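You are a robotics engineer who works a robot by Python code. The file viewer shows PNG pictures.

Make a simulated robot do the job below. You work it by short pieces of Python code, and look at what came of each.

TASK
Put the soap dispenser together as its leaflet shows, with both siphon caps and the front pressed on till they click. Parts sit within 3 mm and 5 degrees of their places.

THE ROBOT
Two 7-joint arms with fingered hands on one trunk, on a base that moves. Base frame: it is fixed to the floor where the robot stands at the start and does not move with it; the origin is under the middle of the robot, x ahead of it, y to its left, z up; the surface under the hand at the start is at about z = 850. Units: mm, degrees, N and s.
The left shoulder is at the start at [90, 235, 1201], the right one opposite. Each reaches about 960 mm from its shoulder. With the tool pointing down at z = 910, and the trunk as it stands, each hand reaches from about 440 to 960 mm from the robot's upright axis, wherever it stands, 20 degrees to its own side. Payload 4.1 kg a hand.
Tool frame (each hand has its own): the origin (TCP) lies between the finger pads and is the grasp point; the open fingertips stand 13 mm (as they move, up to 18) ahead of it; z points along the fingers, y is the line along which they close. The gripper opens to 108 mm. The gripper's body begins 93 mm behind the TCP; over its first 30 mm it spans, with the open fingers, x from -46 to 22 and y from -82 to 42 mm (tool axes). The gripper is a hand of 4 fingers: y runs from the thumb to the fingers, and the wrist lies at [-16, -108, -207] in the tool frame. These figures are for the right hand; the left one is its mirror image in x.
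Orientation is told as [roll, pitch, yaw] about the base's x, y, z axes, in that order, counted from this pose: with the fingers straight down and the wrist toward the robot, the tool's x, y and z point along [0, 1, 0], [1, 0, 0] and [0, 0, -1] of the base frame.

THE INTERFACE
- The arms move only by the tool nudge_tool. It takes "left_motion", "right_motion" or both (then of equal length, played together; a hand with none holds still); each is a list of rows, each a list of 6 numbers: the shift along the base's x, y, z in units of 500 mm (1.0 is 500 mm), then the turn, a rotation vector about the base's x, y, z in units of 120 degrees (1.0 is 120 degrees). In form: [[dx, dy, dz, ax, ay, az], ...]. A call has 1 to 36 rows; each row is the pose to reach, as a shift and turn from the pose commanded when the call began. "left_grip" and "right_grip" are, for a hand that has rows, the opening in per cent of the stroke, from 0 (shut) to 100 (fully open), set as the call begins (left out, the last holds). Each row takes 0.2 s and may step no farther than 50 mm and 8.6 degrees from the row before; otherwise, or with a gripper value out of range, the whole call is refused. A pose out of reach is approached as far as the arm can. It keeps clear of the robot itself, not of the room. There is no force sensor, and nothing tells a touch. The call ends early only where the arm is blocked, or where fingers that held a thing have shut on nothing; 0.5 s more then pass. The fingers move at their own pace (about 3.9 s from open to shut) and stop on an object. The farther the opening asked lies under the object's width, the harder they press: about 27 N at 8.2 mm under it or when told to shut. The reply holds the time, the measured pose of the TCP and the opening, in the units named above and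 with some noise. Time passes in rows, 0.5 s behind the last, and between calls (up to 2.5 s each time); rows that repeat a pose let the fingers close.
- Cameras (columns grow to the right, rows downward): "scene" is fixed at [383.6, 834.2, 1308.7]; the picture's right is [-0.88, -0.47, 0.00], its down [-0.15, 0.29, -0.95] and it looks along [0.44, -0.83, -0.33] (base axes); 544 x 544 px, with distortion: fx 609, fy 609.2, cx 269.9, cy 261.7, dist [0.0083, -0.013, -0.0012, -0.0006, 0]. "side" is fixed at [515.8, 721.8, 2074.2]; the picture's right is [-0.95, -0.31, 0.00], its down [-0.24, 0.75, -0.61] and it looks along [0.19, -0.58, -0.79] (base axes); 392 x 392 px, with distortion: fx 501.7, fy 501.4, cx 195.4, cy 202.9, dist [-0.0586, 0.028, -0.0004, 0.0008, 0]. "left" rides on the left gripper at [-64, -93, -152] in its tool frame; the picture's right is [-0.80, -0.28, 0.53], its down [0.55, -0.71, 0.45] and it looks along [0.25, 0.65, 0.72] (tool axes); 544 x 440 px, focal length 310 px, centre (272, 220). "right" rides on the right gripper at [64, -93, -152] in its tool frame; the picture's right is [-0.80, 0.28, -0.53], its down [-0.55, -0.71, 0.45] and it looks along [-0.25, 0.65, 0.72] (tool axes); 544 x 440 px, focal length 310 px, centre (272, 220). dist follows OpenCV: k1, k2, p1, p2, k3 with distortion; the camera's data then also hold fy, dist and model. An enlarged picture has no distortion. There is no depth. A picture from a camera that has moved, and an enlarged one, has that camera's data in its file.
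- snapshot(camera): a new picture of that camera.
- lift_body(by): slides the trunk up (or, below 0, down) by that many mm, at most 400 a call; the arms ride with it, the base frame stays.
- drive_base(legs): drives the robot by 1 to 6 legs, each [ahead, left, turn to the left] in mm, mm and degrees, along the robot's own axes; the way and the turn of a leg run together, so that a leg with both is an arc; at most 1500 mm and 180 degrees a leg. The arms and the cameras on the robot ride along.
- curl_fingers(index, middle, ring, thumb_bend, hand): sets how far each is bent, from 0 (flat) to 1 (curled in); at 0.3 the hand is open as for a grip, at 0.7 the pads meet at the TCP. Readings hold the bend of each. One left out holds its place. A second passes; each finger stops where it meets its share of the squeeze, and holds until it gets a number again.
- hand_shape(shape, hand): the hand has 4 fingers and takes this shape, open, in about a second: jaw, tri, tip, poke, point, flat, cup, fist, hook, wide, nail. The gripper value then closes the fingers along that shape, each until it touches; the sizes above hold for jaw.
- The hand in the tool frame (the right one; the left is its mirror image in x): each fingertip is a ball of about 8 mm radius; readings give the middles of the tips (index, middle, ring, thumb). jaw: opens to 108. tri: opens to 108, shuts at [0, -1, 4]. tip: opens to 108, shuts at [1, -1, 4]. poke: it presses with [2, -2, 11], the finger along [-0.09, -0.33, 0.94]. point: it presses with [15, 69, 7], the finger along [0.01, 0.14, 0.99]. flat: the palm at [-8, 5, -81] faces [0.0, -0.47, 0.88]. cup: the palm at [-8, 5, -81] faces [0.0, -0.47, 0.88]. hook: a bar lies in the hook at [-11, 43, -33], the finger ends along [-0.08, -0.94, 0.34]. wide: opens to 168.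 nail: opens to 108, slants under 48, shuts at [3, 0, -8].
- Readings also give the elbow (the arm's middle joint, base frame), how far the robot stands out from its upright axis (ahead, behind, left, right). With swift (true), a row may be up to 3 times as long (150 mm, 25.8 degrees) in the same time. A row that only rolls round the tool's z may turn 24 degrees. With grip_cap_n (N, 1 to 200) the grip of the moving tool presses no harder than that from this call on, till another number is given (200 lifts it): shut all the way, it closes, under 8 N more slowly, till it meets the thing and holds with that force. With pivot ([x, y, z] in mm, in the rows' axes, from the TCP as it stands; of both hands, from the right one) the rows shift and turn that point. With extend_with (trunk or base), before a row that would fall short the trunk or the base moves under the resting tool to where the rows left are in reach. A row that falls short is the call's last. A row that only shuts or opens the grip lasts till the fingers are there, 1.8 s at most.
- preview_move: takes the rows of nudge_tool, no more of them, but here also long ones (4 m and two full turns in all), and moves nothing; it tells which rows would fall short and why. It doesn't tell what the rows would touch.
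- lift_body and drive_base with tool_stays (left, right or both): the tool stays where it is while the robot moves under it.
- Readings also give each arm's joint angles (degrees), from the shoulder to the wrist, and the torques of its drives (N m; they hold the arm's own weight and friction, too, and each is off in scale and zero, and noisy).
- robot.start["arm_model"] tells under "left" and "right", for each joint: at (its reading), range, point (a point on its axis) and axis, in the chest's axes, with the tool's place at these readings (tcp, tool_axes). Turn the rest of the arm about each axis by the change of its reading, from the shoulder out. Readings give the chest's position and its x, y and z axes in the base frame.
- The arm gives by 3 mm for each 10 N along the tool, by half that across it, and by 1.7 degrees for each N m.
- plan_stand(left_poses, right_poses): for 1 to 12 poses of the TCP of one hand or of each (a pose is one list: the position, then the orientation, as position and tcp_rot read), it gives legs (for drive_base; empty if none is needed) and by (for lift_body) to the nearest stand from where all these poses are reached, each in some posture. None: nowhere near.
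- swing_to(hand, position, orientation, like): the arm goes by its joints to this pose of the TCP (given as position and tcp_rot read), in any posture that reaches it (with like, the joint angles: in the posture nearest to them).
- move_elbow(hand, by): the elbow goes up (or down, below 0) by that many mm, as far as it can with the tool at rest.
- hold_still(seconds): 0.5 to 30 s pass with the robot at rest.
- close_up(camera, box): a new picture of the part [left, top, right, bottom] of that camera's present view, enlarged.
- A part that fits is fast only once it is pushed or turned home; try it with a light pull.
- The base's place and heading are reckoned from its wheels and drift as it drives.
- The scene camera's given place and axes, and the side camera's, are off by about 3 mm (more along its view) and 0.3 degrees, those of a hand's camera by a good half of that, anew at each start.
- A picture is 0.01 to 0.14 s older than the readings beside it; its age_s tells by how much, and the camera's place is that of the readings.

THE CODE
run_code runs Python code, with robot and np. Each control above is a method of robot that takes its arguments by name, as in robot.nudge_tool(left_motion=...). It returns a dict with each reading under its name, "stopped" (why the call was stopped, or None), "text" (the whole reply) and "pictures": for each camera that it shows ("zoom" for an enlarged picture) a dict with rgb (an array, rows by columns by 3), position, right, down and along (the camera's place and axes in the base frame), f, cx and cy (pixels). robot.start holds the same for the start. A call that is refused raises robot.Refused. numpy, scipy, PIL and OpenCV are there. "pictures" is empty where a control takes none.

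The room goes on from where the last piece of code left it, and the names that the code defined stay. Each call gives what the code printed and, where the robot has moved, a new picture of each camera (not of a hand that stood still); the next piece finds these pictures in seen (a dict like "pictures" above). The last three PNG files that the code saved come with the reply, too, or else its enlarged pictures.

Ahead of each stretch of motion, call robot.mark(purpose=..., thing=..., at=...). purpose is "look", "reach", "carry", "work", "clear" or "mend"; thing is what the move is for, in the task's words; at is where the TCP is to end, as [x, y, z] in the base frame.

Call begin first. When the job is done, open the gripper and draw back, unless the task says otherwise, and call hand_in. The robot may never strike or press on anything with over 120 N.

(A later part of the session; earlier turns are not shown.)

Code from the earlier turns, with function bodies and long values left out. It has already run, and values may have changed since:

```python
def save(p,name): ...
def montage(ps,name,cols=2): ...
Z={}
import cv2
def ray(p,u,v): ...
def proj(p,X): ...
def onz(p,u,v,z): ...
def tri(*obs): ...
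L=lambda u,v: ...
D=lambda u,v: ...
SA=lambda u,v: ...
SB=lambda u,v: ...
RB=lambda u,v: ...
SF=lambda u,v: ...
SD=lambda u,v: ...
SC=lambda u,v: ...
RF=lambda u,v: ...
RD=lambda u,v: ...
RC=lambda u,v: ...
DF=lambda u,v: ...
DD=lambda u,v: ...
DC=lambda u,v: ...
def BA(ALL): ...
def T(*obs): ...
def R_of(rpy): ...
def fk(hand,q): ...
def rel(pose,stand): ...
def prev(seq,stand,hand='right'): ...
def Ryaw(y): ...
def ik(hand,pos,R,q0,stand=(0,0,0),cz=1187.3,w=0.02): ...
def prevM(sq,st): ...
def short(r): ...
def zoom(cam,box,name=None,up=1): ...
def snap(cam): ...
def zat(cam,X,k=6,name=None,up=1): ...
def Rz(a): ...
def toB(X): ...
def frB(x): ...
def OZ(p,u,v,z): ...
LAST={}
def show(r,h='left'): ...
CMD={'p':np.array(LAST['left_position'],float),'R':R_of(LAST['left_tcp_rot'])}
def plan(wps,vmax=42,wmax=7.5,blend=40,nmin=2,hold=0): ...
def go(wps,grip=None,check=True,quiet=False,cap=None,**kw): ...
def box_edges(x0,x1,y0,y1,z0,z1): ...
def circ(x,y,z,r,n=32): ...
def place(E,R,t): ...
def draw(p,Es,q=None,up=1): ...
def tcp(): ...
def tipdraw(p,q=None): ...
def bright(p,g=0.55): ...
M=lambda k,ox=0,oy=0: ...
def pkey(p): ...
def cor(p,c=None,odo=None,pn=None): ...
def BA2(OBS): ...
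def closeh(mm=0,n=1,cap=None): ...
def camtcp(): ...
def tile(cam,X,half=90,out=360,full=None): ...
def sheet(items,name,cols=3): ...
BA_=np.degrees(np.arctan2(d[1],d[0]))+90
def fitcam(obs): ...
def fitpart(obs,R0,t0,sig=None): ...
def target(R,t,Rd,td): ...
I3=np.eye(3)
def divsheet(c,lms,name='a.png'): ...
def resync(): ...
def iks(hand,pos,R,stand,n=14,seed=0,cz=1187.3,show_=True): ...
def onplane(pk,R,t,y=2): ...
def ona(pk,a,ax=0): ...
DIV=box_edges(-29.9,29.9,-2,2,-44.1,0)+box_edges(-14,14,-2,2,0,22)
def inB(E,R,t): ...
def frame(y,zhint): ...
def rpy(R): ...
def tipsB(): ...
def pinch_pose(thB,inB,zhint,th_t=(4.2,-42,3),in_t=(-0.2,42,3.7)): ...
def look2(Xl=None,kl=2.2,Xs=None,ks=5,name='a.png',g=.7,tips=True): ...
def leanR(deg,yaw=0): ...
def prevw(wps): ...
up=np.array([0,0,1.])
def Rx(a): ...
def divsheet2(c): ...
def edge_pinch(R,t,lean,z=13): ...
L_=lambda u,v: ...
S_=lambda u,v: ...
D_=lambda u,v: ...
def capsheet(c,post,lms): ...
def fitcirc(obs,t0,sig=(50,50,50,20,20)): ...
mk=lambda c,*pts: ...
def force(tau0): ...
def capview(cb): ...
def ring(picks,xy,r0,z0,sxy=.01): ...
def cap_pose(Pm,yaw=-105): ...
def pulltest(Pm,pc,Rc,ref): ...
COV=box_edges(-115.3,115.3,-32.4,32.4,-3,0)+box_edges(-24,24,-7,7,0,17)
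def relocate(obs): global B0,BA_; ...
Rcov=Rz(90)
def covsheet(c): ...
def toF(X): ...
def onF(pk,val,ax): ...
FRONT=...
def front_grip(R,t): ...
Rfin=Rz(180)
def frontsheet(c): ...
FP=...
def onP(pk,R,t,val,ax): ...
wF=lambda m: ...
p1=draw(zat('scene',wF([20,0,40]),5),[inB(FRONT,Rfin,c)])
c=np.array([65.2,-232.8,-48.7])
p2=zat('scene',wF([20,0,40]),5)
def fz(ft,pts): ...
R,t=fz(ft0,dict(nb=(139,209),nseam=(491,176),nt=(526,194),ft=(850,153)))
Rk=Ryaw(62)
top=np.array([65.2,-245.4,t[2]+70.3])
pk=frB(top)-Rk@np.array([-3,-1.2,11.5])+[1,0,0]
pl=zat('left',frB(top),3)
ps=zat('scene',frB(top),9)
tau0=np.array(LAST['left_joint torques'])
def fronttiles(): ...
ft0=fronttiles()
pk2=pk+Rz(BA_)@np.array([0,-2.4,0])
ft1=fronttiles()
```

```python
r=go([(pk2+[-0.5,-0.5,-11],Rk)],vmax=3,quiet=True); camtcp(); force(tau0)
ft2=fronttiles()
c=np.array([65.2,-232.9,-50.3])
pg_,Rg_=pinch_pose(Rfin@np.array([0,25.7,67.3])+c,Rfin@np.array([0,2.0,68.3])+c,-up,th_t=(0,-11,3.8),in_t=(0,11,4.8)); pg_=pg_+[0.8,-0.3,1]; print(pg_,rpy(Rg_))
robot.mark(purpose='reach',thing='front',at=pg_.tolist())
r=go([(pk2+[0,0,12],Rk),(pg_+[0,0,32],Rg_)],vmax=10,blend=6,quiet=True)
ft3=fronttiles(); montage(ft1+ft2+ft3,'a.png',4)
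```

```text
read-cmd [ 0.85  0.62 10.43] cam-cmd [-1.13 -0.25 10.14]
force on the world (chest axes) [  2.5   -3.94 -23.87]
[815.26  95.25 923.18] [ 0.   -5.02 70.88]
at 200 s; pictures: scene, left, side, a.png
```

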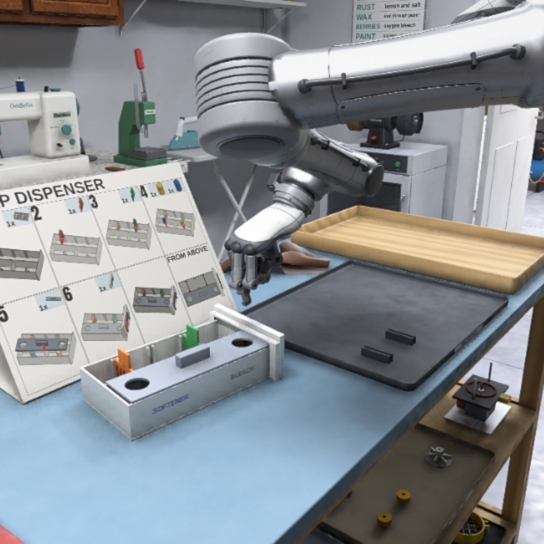

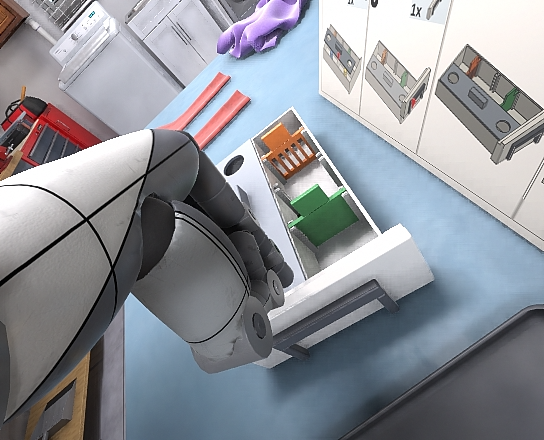

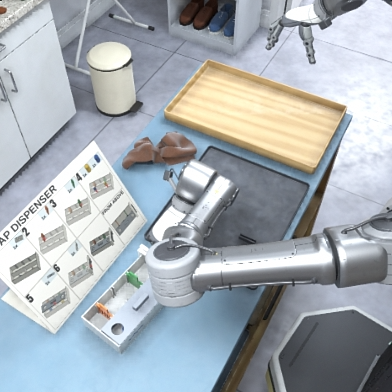

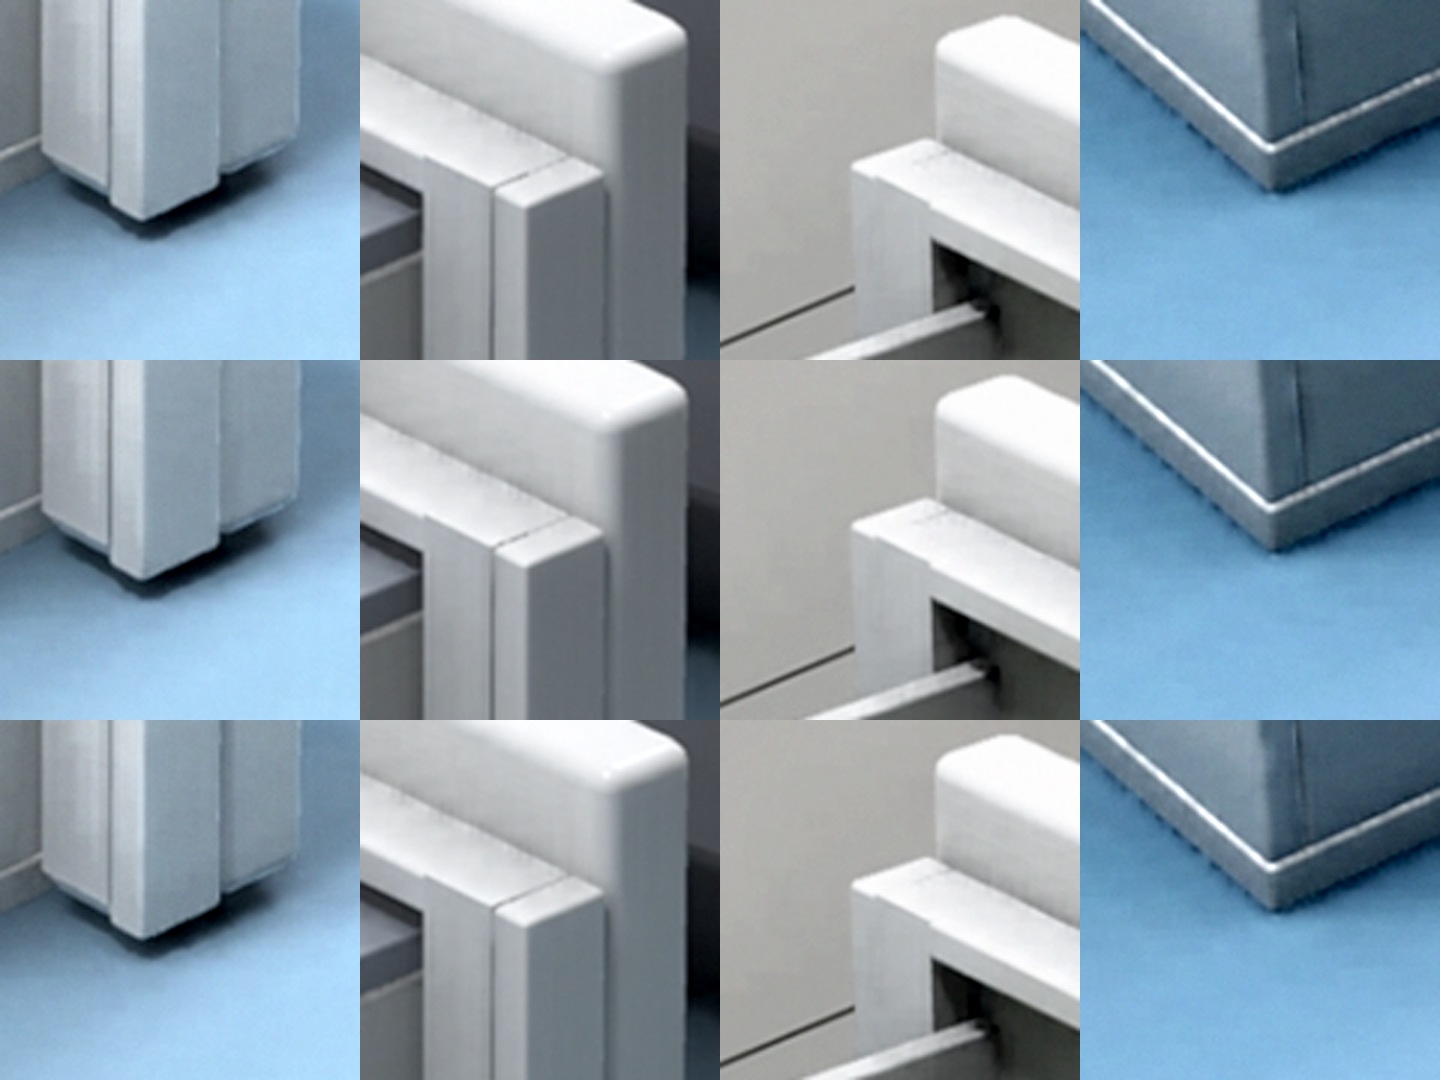

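```python
r=robot.hand_shape(shape='tri',hand='left')
r=go([(pg_+[0,0,14],Rg_)],grip=24,nmin=11,quiet=True); print(LAST['left_opening'])
r=go([(pg_+[0,0,0.6],Rg_)],vmax=6,quiet=True); camtcp(); print((tipsB()-c)@Rfin)
ps=zat('scene',frB(top),10); montage([bright(ps,.8),bright(zat('left',frB(top),4),.8)],'a.png')
```

```text
25.8
read-cmd [-0.46  0.55 -1.28] cam-cmd [-2.24 -0.73 -1.49]
[[ -9.61  -6.13  69.79]
 [  8.79  -6.79  70.15]
 [ 25.94  26.33 130.78]
 [  0.47  34.21  67.22]]
at 206 s; pictures: scene, left, side, a.png
```

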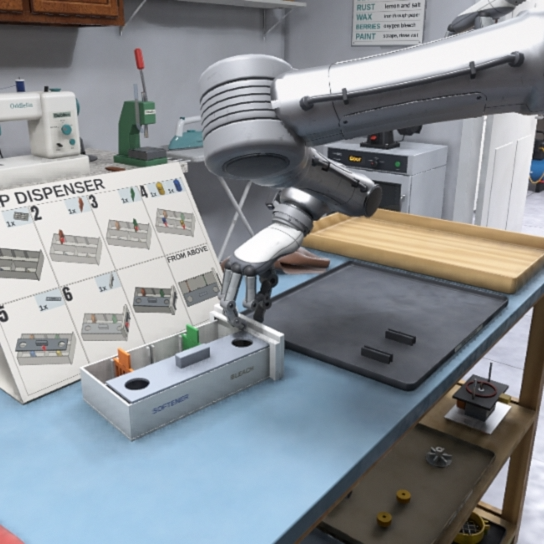

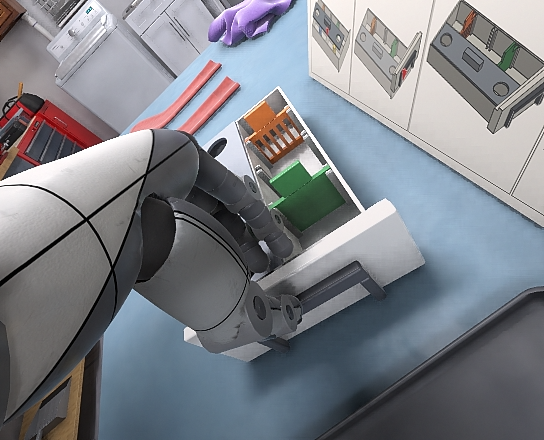

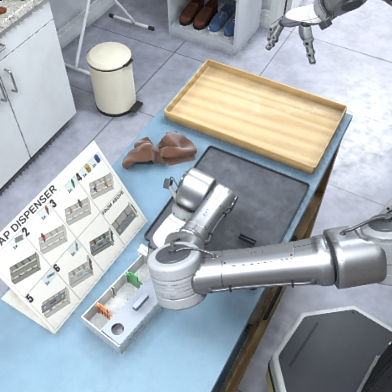

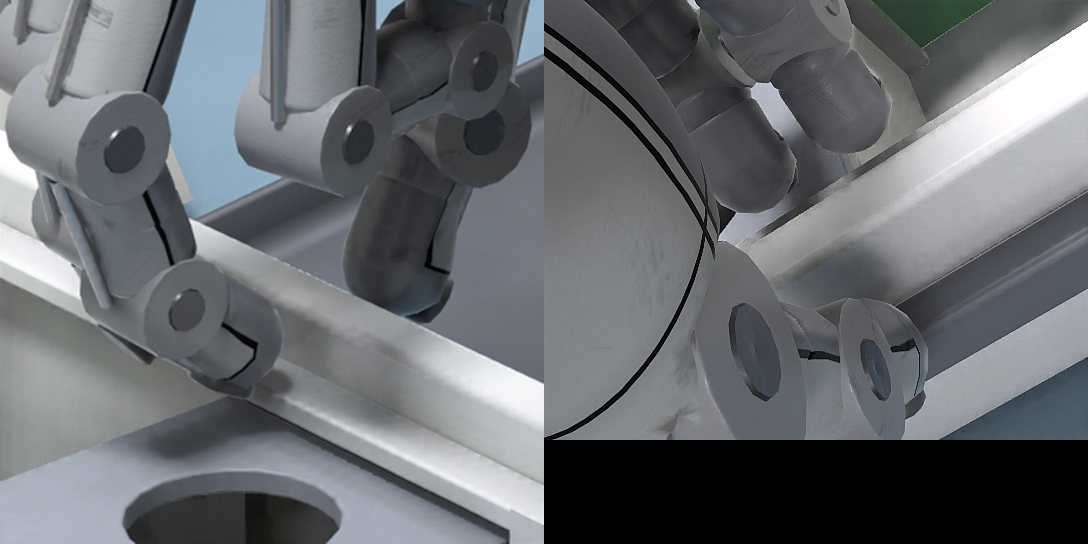

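```python
robot.mark(purpose='work',thing='front',at=(pg_+[0,0,4.5]).tolist())
r=go([(pg_+[0,-0.3,-0.3],Rg_)],grip=16,nmin=2,quiet=True)
r=closeh(0,cap=5); tau0=np.array(LAST['left_joint torques']); print((tipsB()-c)@Rfin)
def ftl(): return [tile('scene',frB([-6,-228,-48]),80),tile('scene',frB([-12,-236,11]),60),tile('scene',frB([140,-236,9]),60)]
f0=ftl()
r=go([(pg_+[0,-0.3,4.2],Rg_)],nmin=3); camtcp(); force(tau0)
montage(f0+ftl(),'a.png',3)
```

```text
t 208.5 stopped None
  position [815.0, 95.7, 923.4]
  tcp_rot [0.2, -5.1, 70.9]
  opening 4.4
  bend [0.67, 0.68, 0.98, 0.68]
  fingertips [[-8.1, 11.3, 5.2], [8.9, 11.0, 4.1], [26.9, -7.8, -64.8], [0.2, -11.3, 4.2]]
  joint angles [64.8, 53.6, -89.3, 112.5, 59.5, -108.8, 165.7]
  joint torques [17.28, 6.97, 5.74, 1.5, -0.73, -0.14, -0.1]
  elbow [687.6, 295.3, 1247.9]
  chest [175.4, -28.9, 1307.6] robot [168.7, -27.0, -18.5]
[[ -8.54   2.19  69.1 ]
 [  8.45   2.6   70.23]
 [ 26.21  27.46 137.25]
 [ -0.25  24.79  68.12]]
3 rows; cmd [815.26  94.95 927.38]
t 209.7 stopped None
  position [815.6, 94.8, 924.7]
  tcp_rot [0.3, -4.9, 70.8]
  opening 5.3
  bend [0.68, 0.68, 1.0, 0.68]
  fingertips [[-9.2, 10.7, 4.3], [8.9, 11.0, 4.1], [26.8, -4.5, -69.4], [0.2, -11.3, 4.2]]
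  joint angles [64.8, 53.8, -89.1, 112.7, 59.7, -108.9, 165.7]
  joint torques [21.09, 7.83, 7.51, 1.45, -1.47, -1.29, -0.04]
  elbow [686.3, 299.9, 1245.8]
  chest [177.9, -30.2, 1306.1] robot [168.8, -27.0, -18.5]
read-cmd [ 0.34 -0.15 -2.68] cam-cmd [ 0.08  0.18 -3.07]
force on the world (chest axes) [ 0.2  -0.21  7.41]
at 210 s; pictures: scene, left, side, a.png
```

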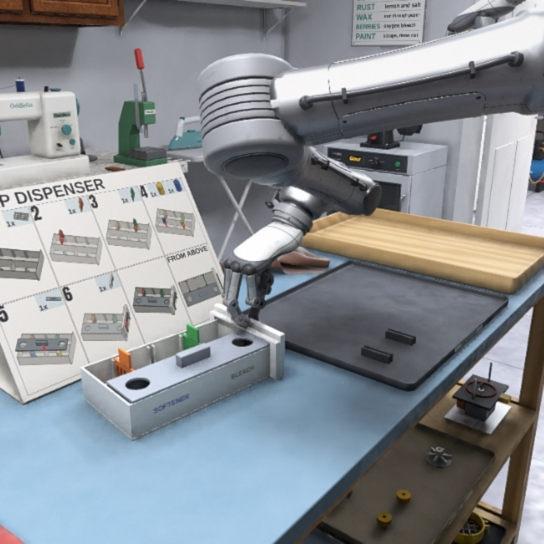

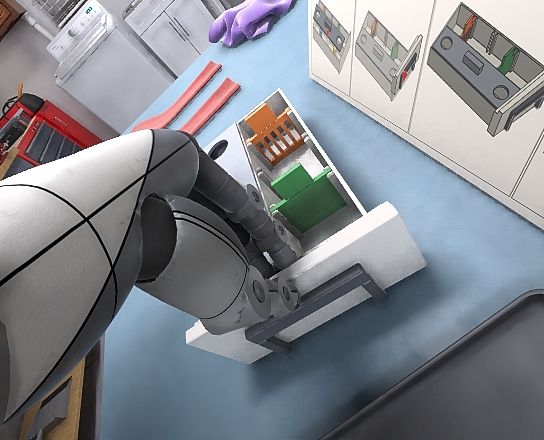

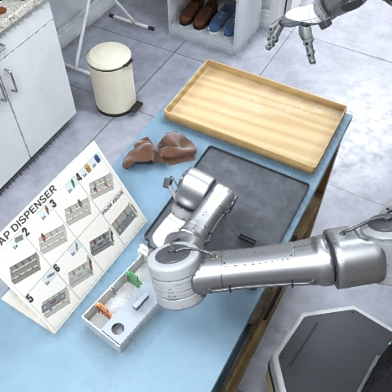

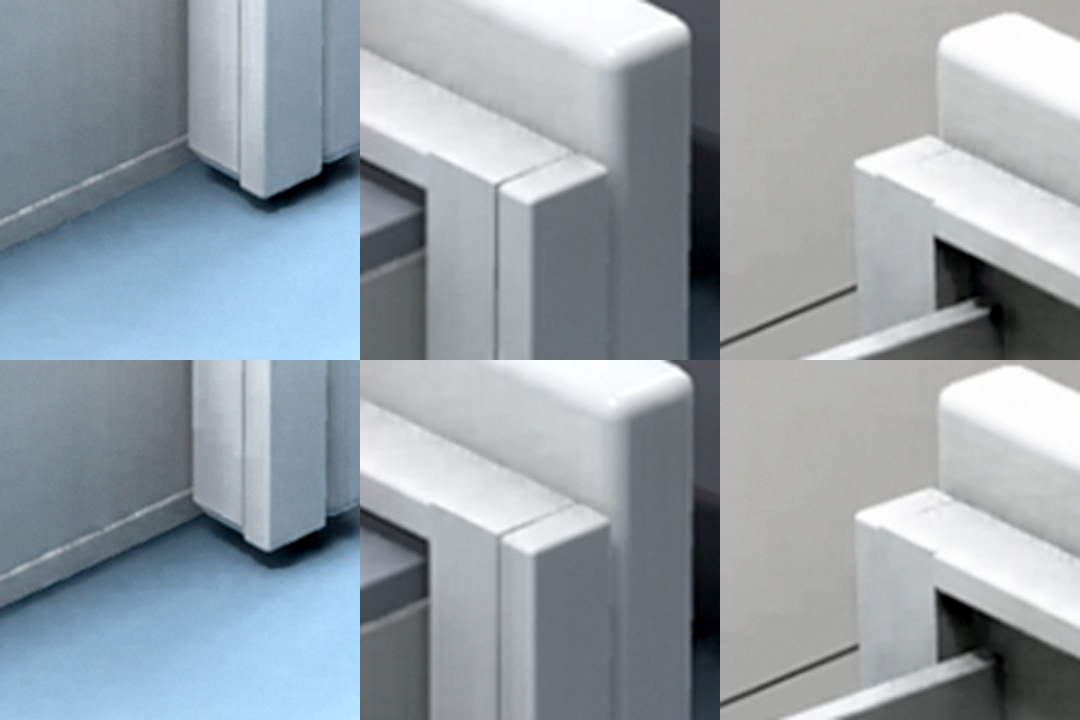

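```python
r=go([(pg_+[0,-0.3,0.5],Rg_)],nmin=2,quiet=True)
end=np.array([760,-40,1040.])
robot.mark(purpose='clear',thing='front',at=end.tolist())
r=closeh(28,cap=200); assert LAST['left_opening']>18
r=go([(CMD['p']+[0,0,70],CMD['R']),(end,25)],grip=108,vmax=28,blend=30)
Z['f1']=zoom('scene',[70,270,295,495]); Z['f2']=zoom('side',[75,240,195,360])
montage([Z['f1'],dict(Z['f2'],rgb=cv2.resize(Z['f2']['rgb'],(544,544),interpolation=cv2.INTER_CUBIC))],'a.png')
Es=[inB(DIV,I3,np.array([97,-50,-3.]))+inB(DIV,I3,np.array([96.8,-165.3,-3.])),inB(COV,Rcov,np.array([33.2,-120,3.3])),inB(FRONT,Rfin,c)]
montage([draw(zat('scene',frB([65,-50,0]),5),Es),draw(zat('scene',frB([65,-200,0]),5),Es),draw(zat('side',frB([65,-60,0]),6),Es),draw(zat('side',frB([65,-190,0]),6),Es)],'b.png')
```

```text
t 212.3 stopped None
  position [815.2, 94.9, 922.2]
  tcp_rot [0.1, -5.0, 70.8]
  opening 27.6
  bend [0.59, 0.6, 0.95, 0.61]
  fingertips [[-11.1, 21.3, 4.0], [9.3, 22.3, 4.5], [27.1, -8.0, -59.9], [0.3, -22.3, 3.0]]
  joint angles [64.6, 53.5, -89.2, 112.4, 59.5, -108.8, 165.7]
  joint torques [19.55, 8.19, 6.08, 1.66, -0.94, -1.0, -0.09]
  elbow [689.0, 297.4, 1245.7]
  chest [176.2, -28.4, 1305.9] robot [168.8, -27.0, -18.5]
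11 rows; cmd [ 760.  -40. 1040.]
t 214.9 stopped None
  position [758.7, -38.7, 1038.8]
  tcp_rot [0.1, 0.1, 24.9]
  opening 104.7
  bend [0.31, 0.3, 0.95, 0.32]
  fingertips [[-8.9, 59.6, 4.1], [9.0, 61.2, 4.0], [27.1, -8.0, -59.9], [7.0, -61.4, 1.5]]
  joint angles [82.9, 53.3, -94.7, 132.3, 54.8, -99.6, 142.6]
  joint torques [18.67, 5.67, 6.45, 0.43, -1.21, -0.71, -0.11]
  elbow [703.0, 254.8, 1345.1]
  chest [176.9, -29.8, 1305.5] robot [168.8, -27.0, -18.5]
at 215 s; pictures: scene, left, side, a.png, b.png
```

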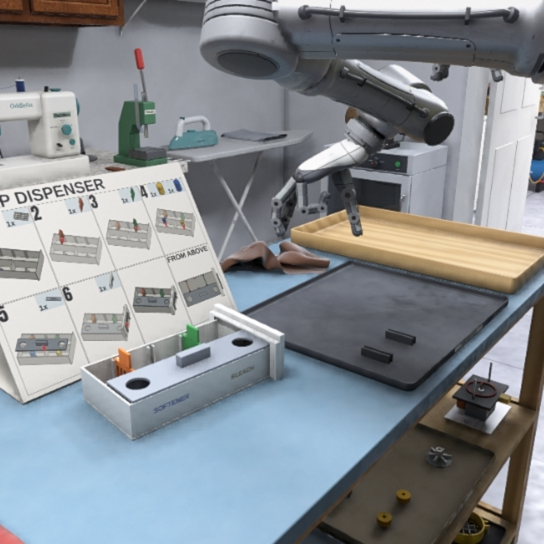

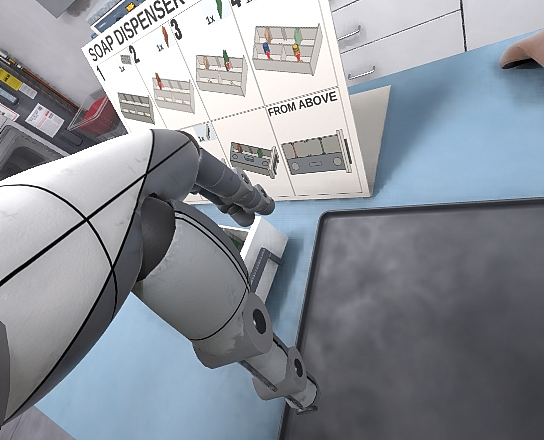

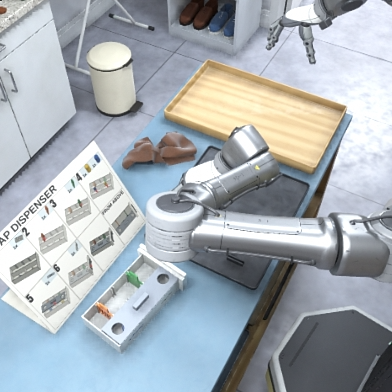

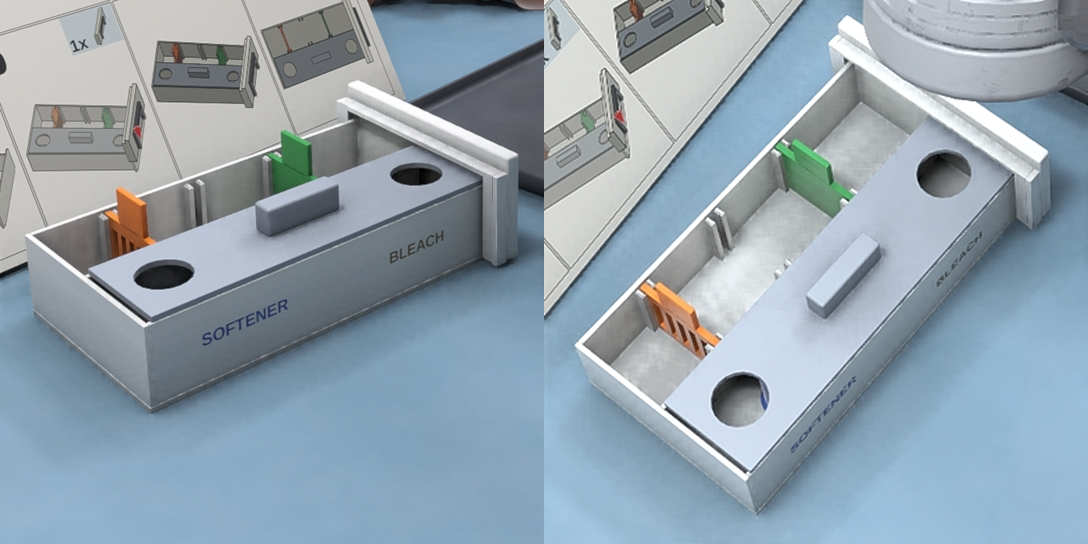

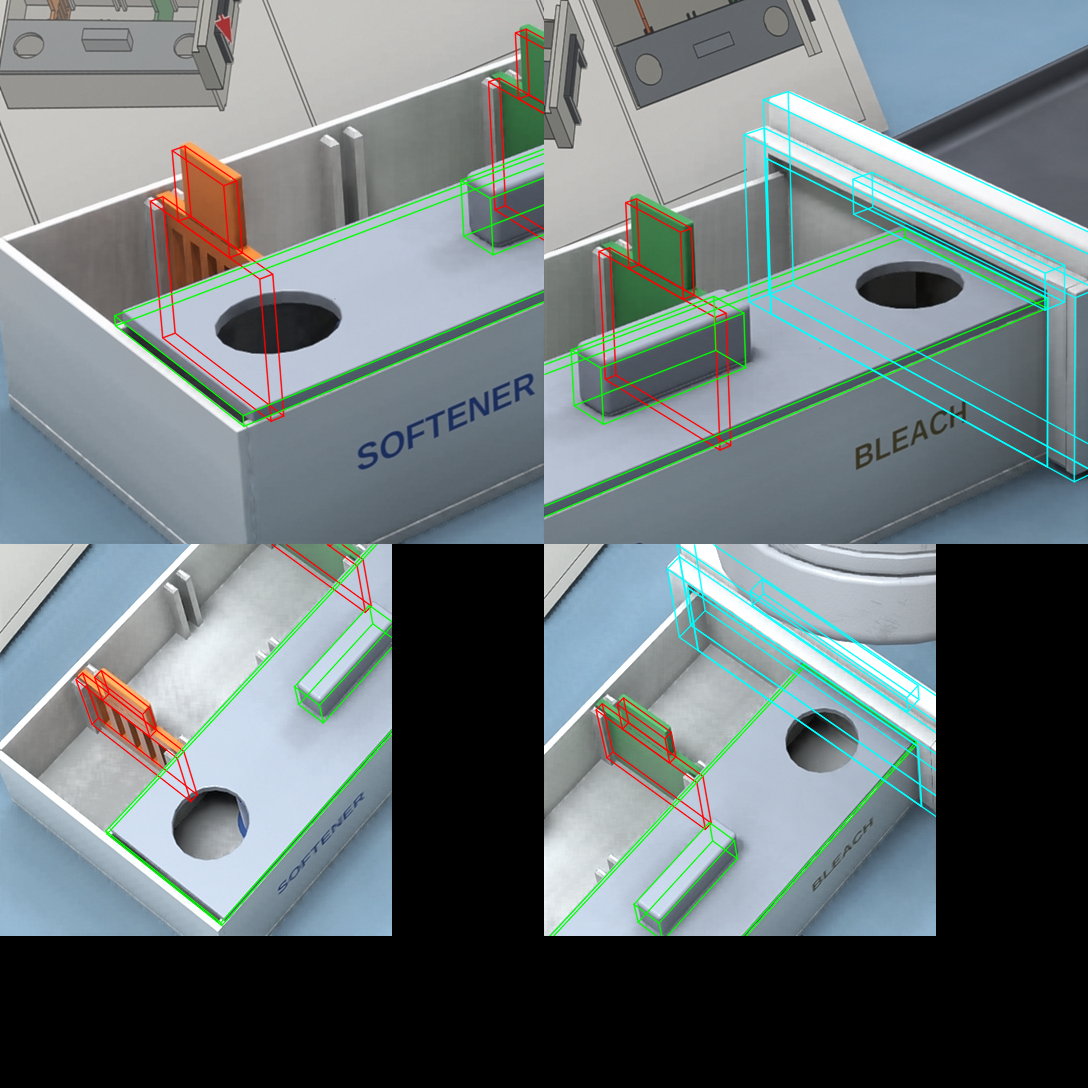

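Request:
hand_in()

```text
Handed in.
```

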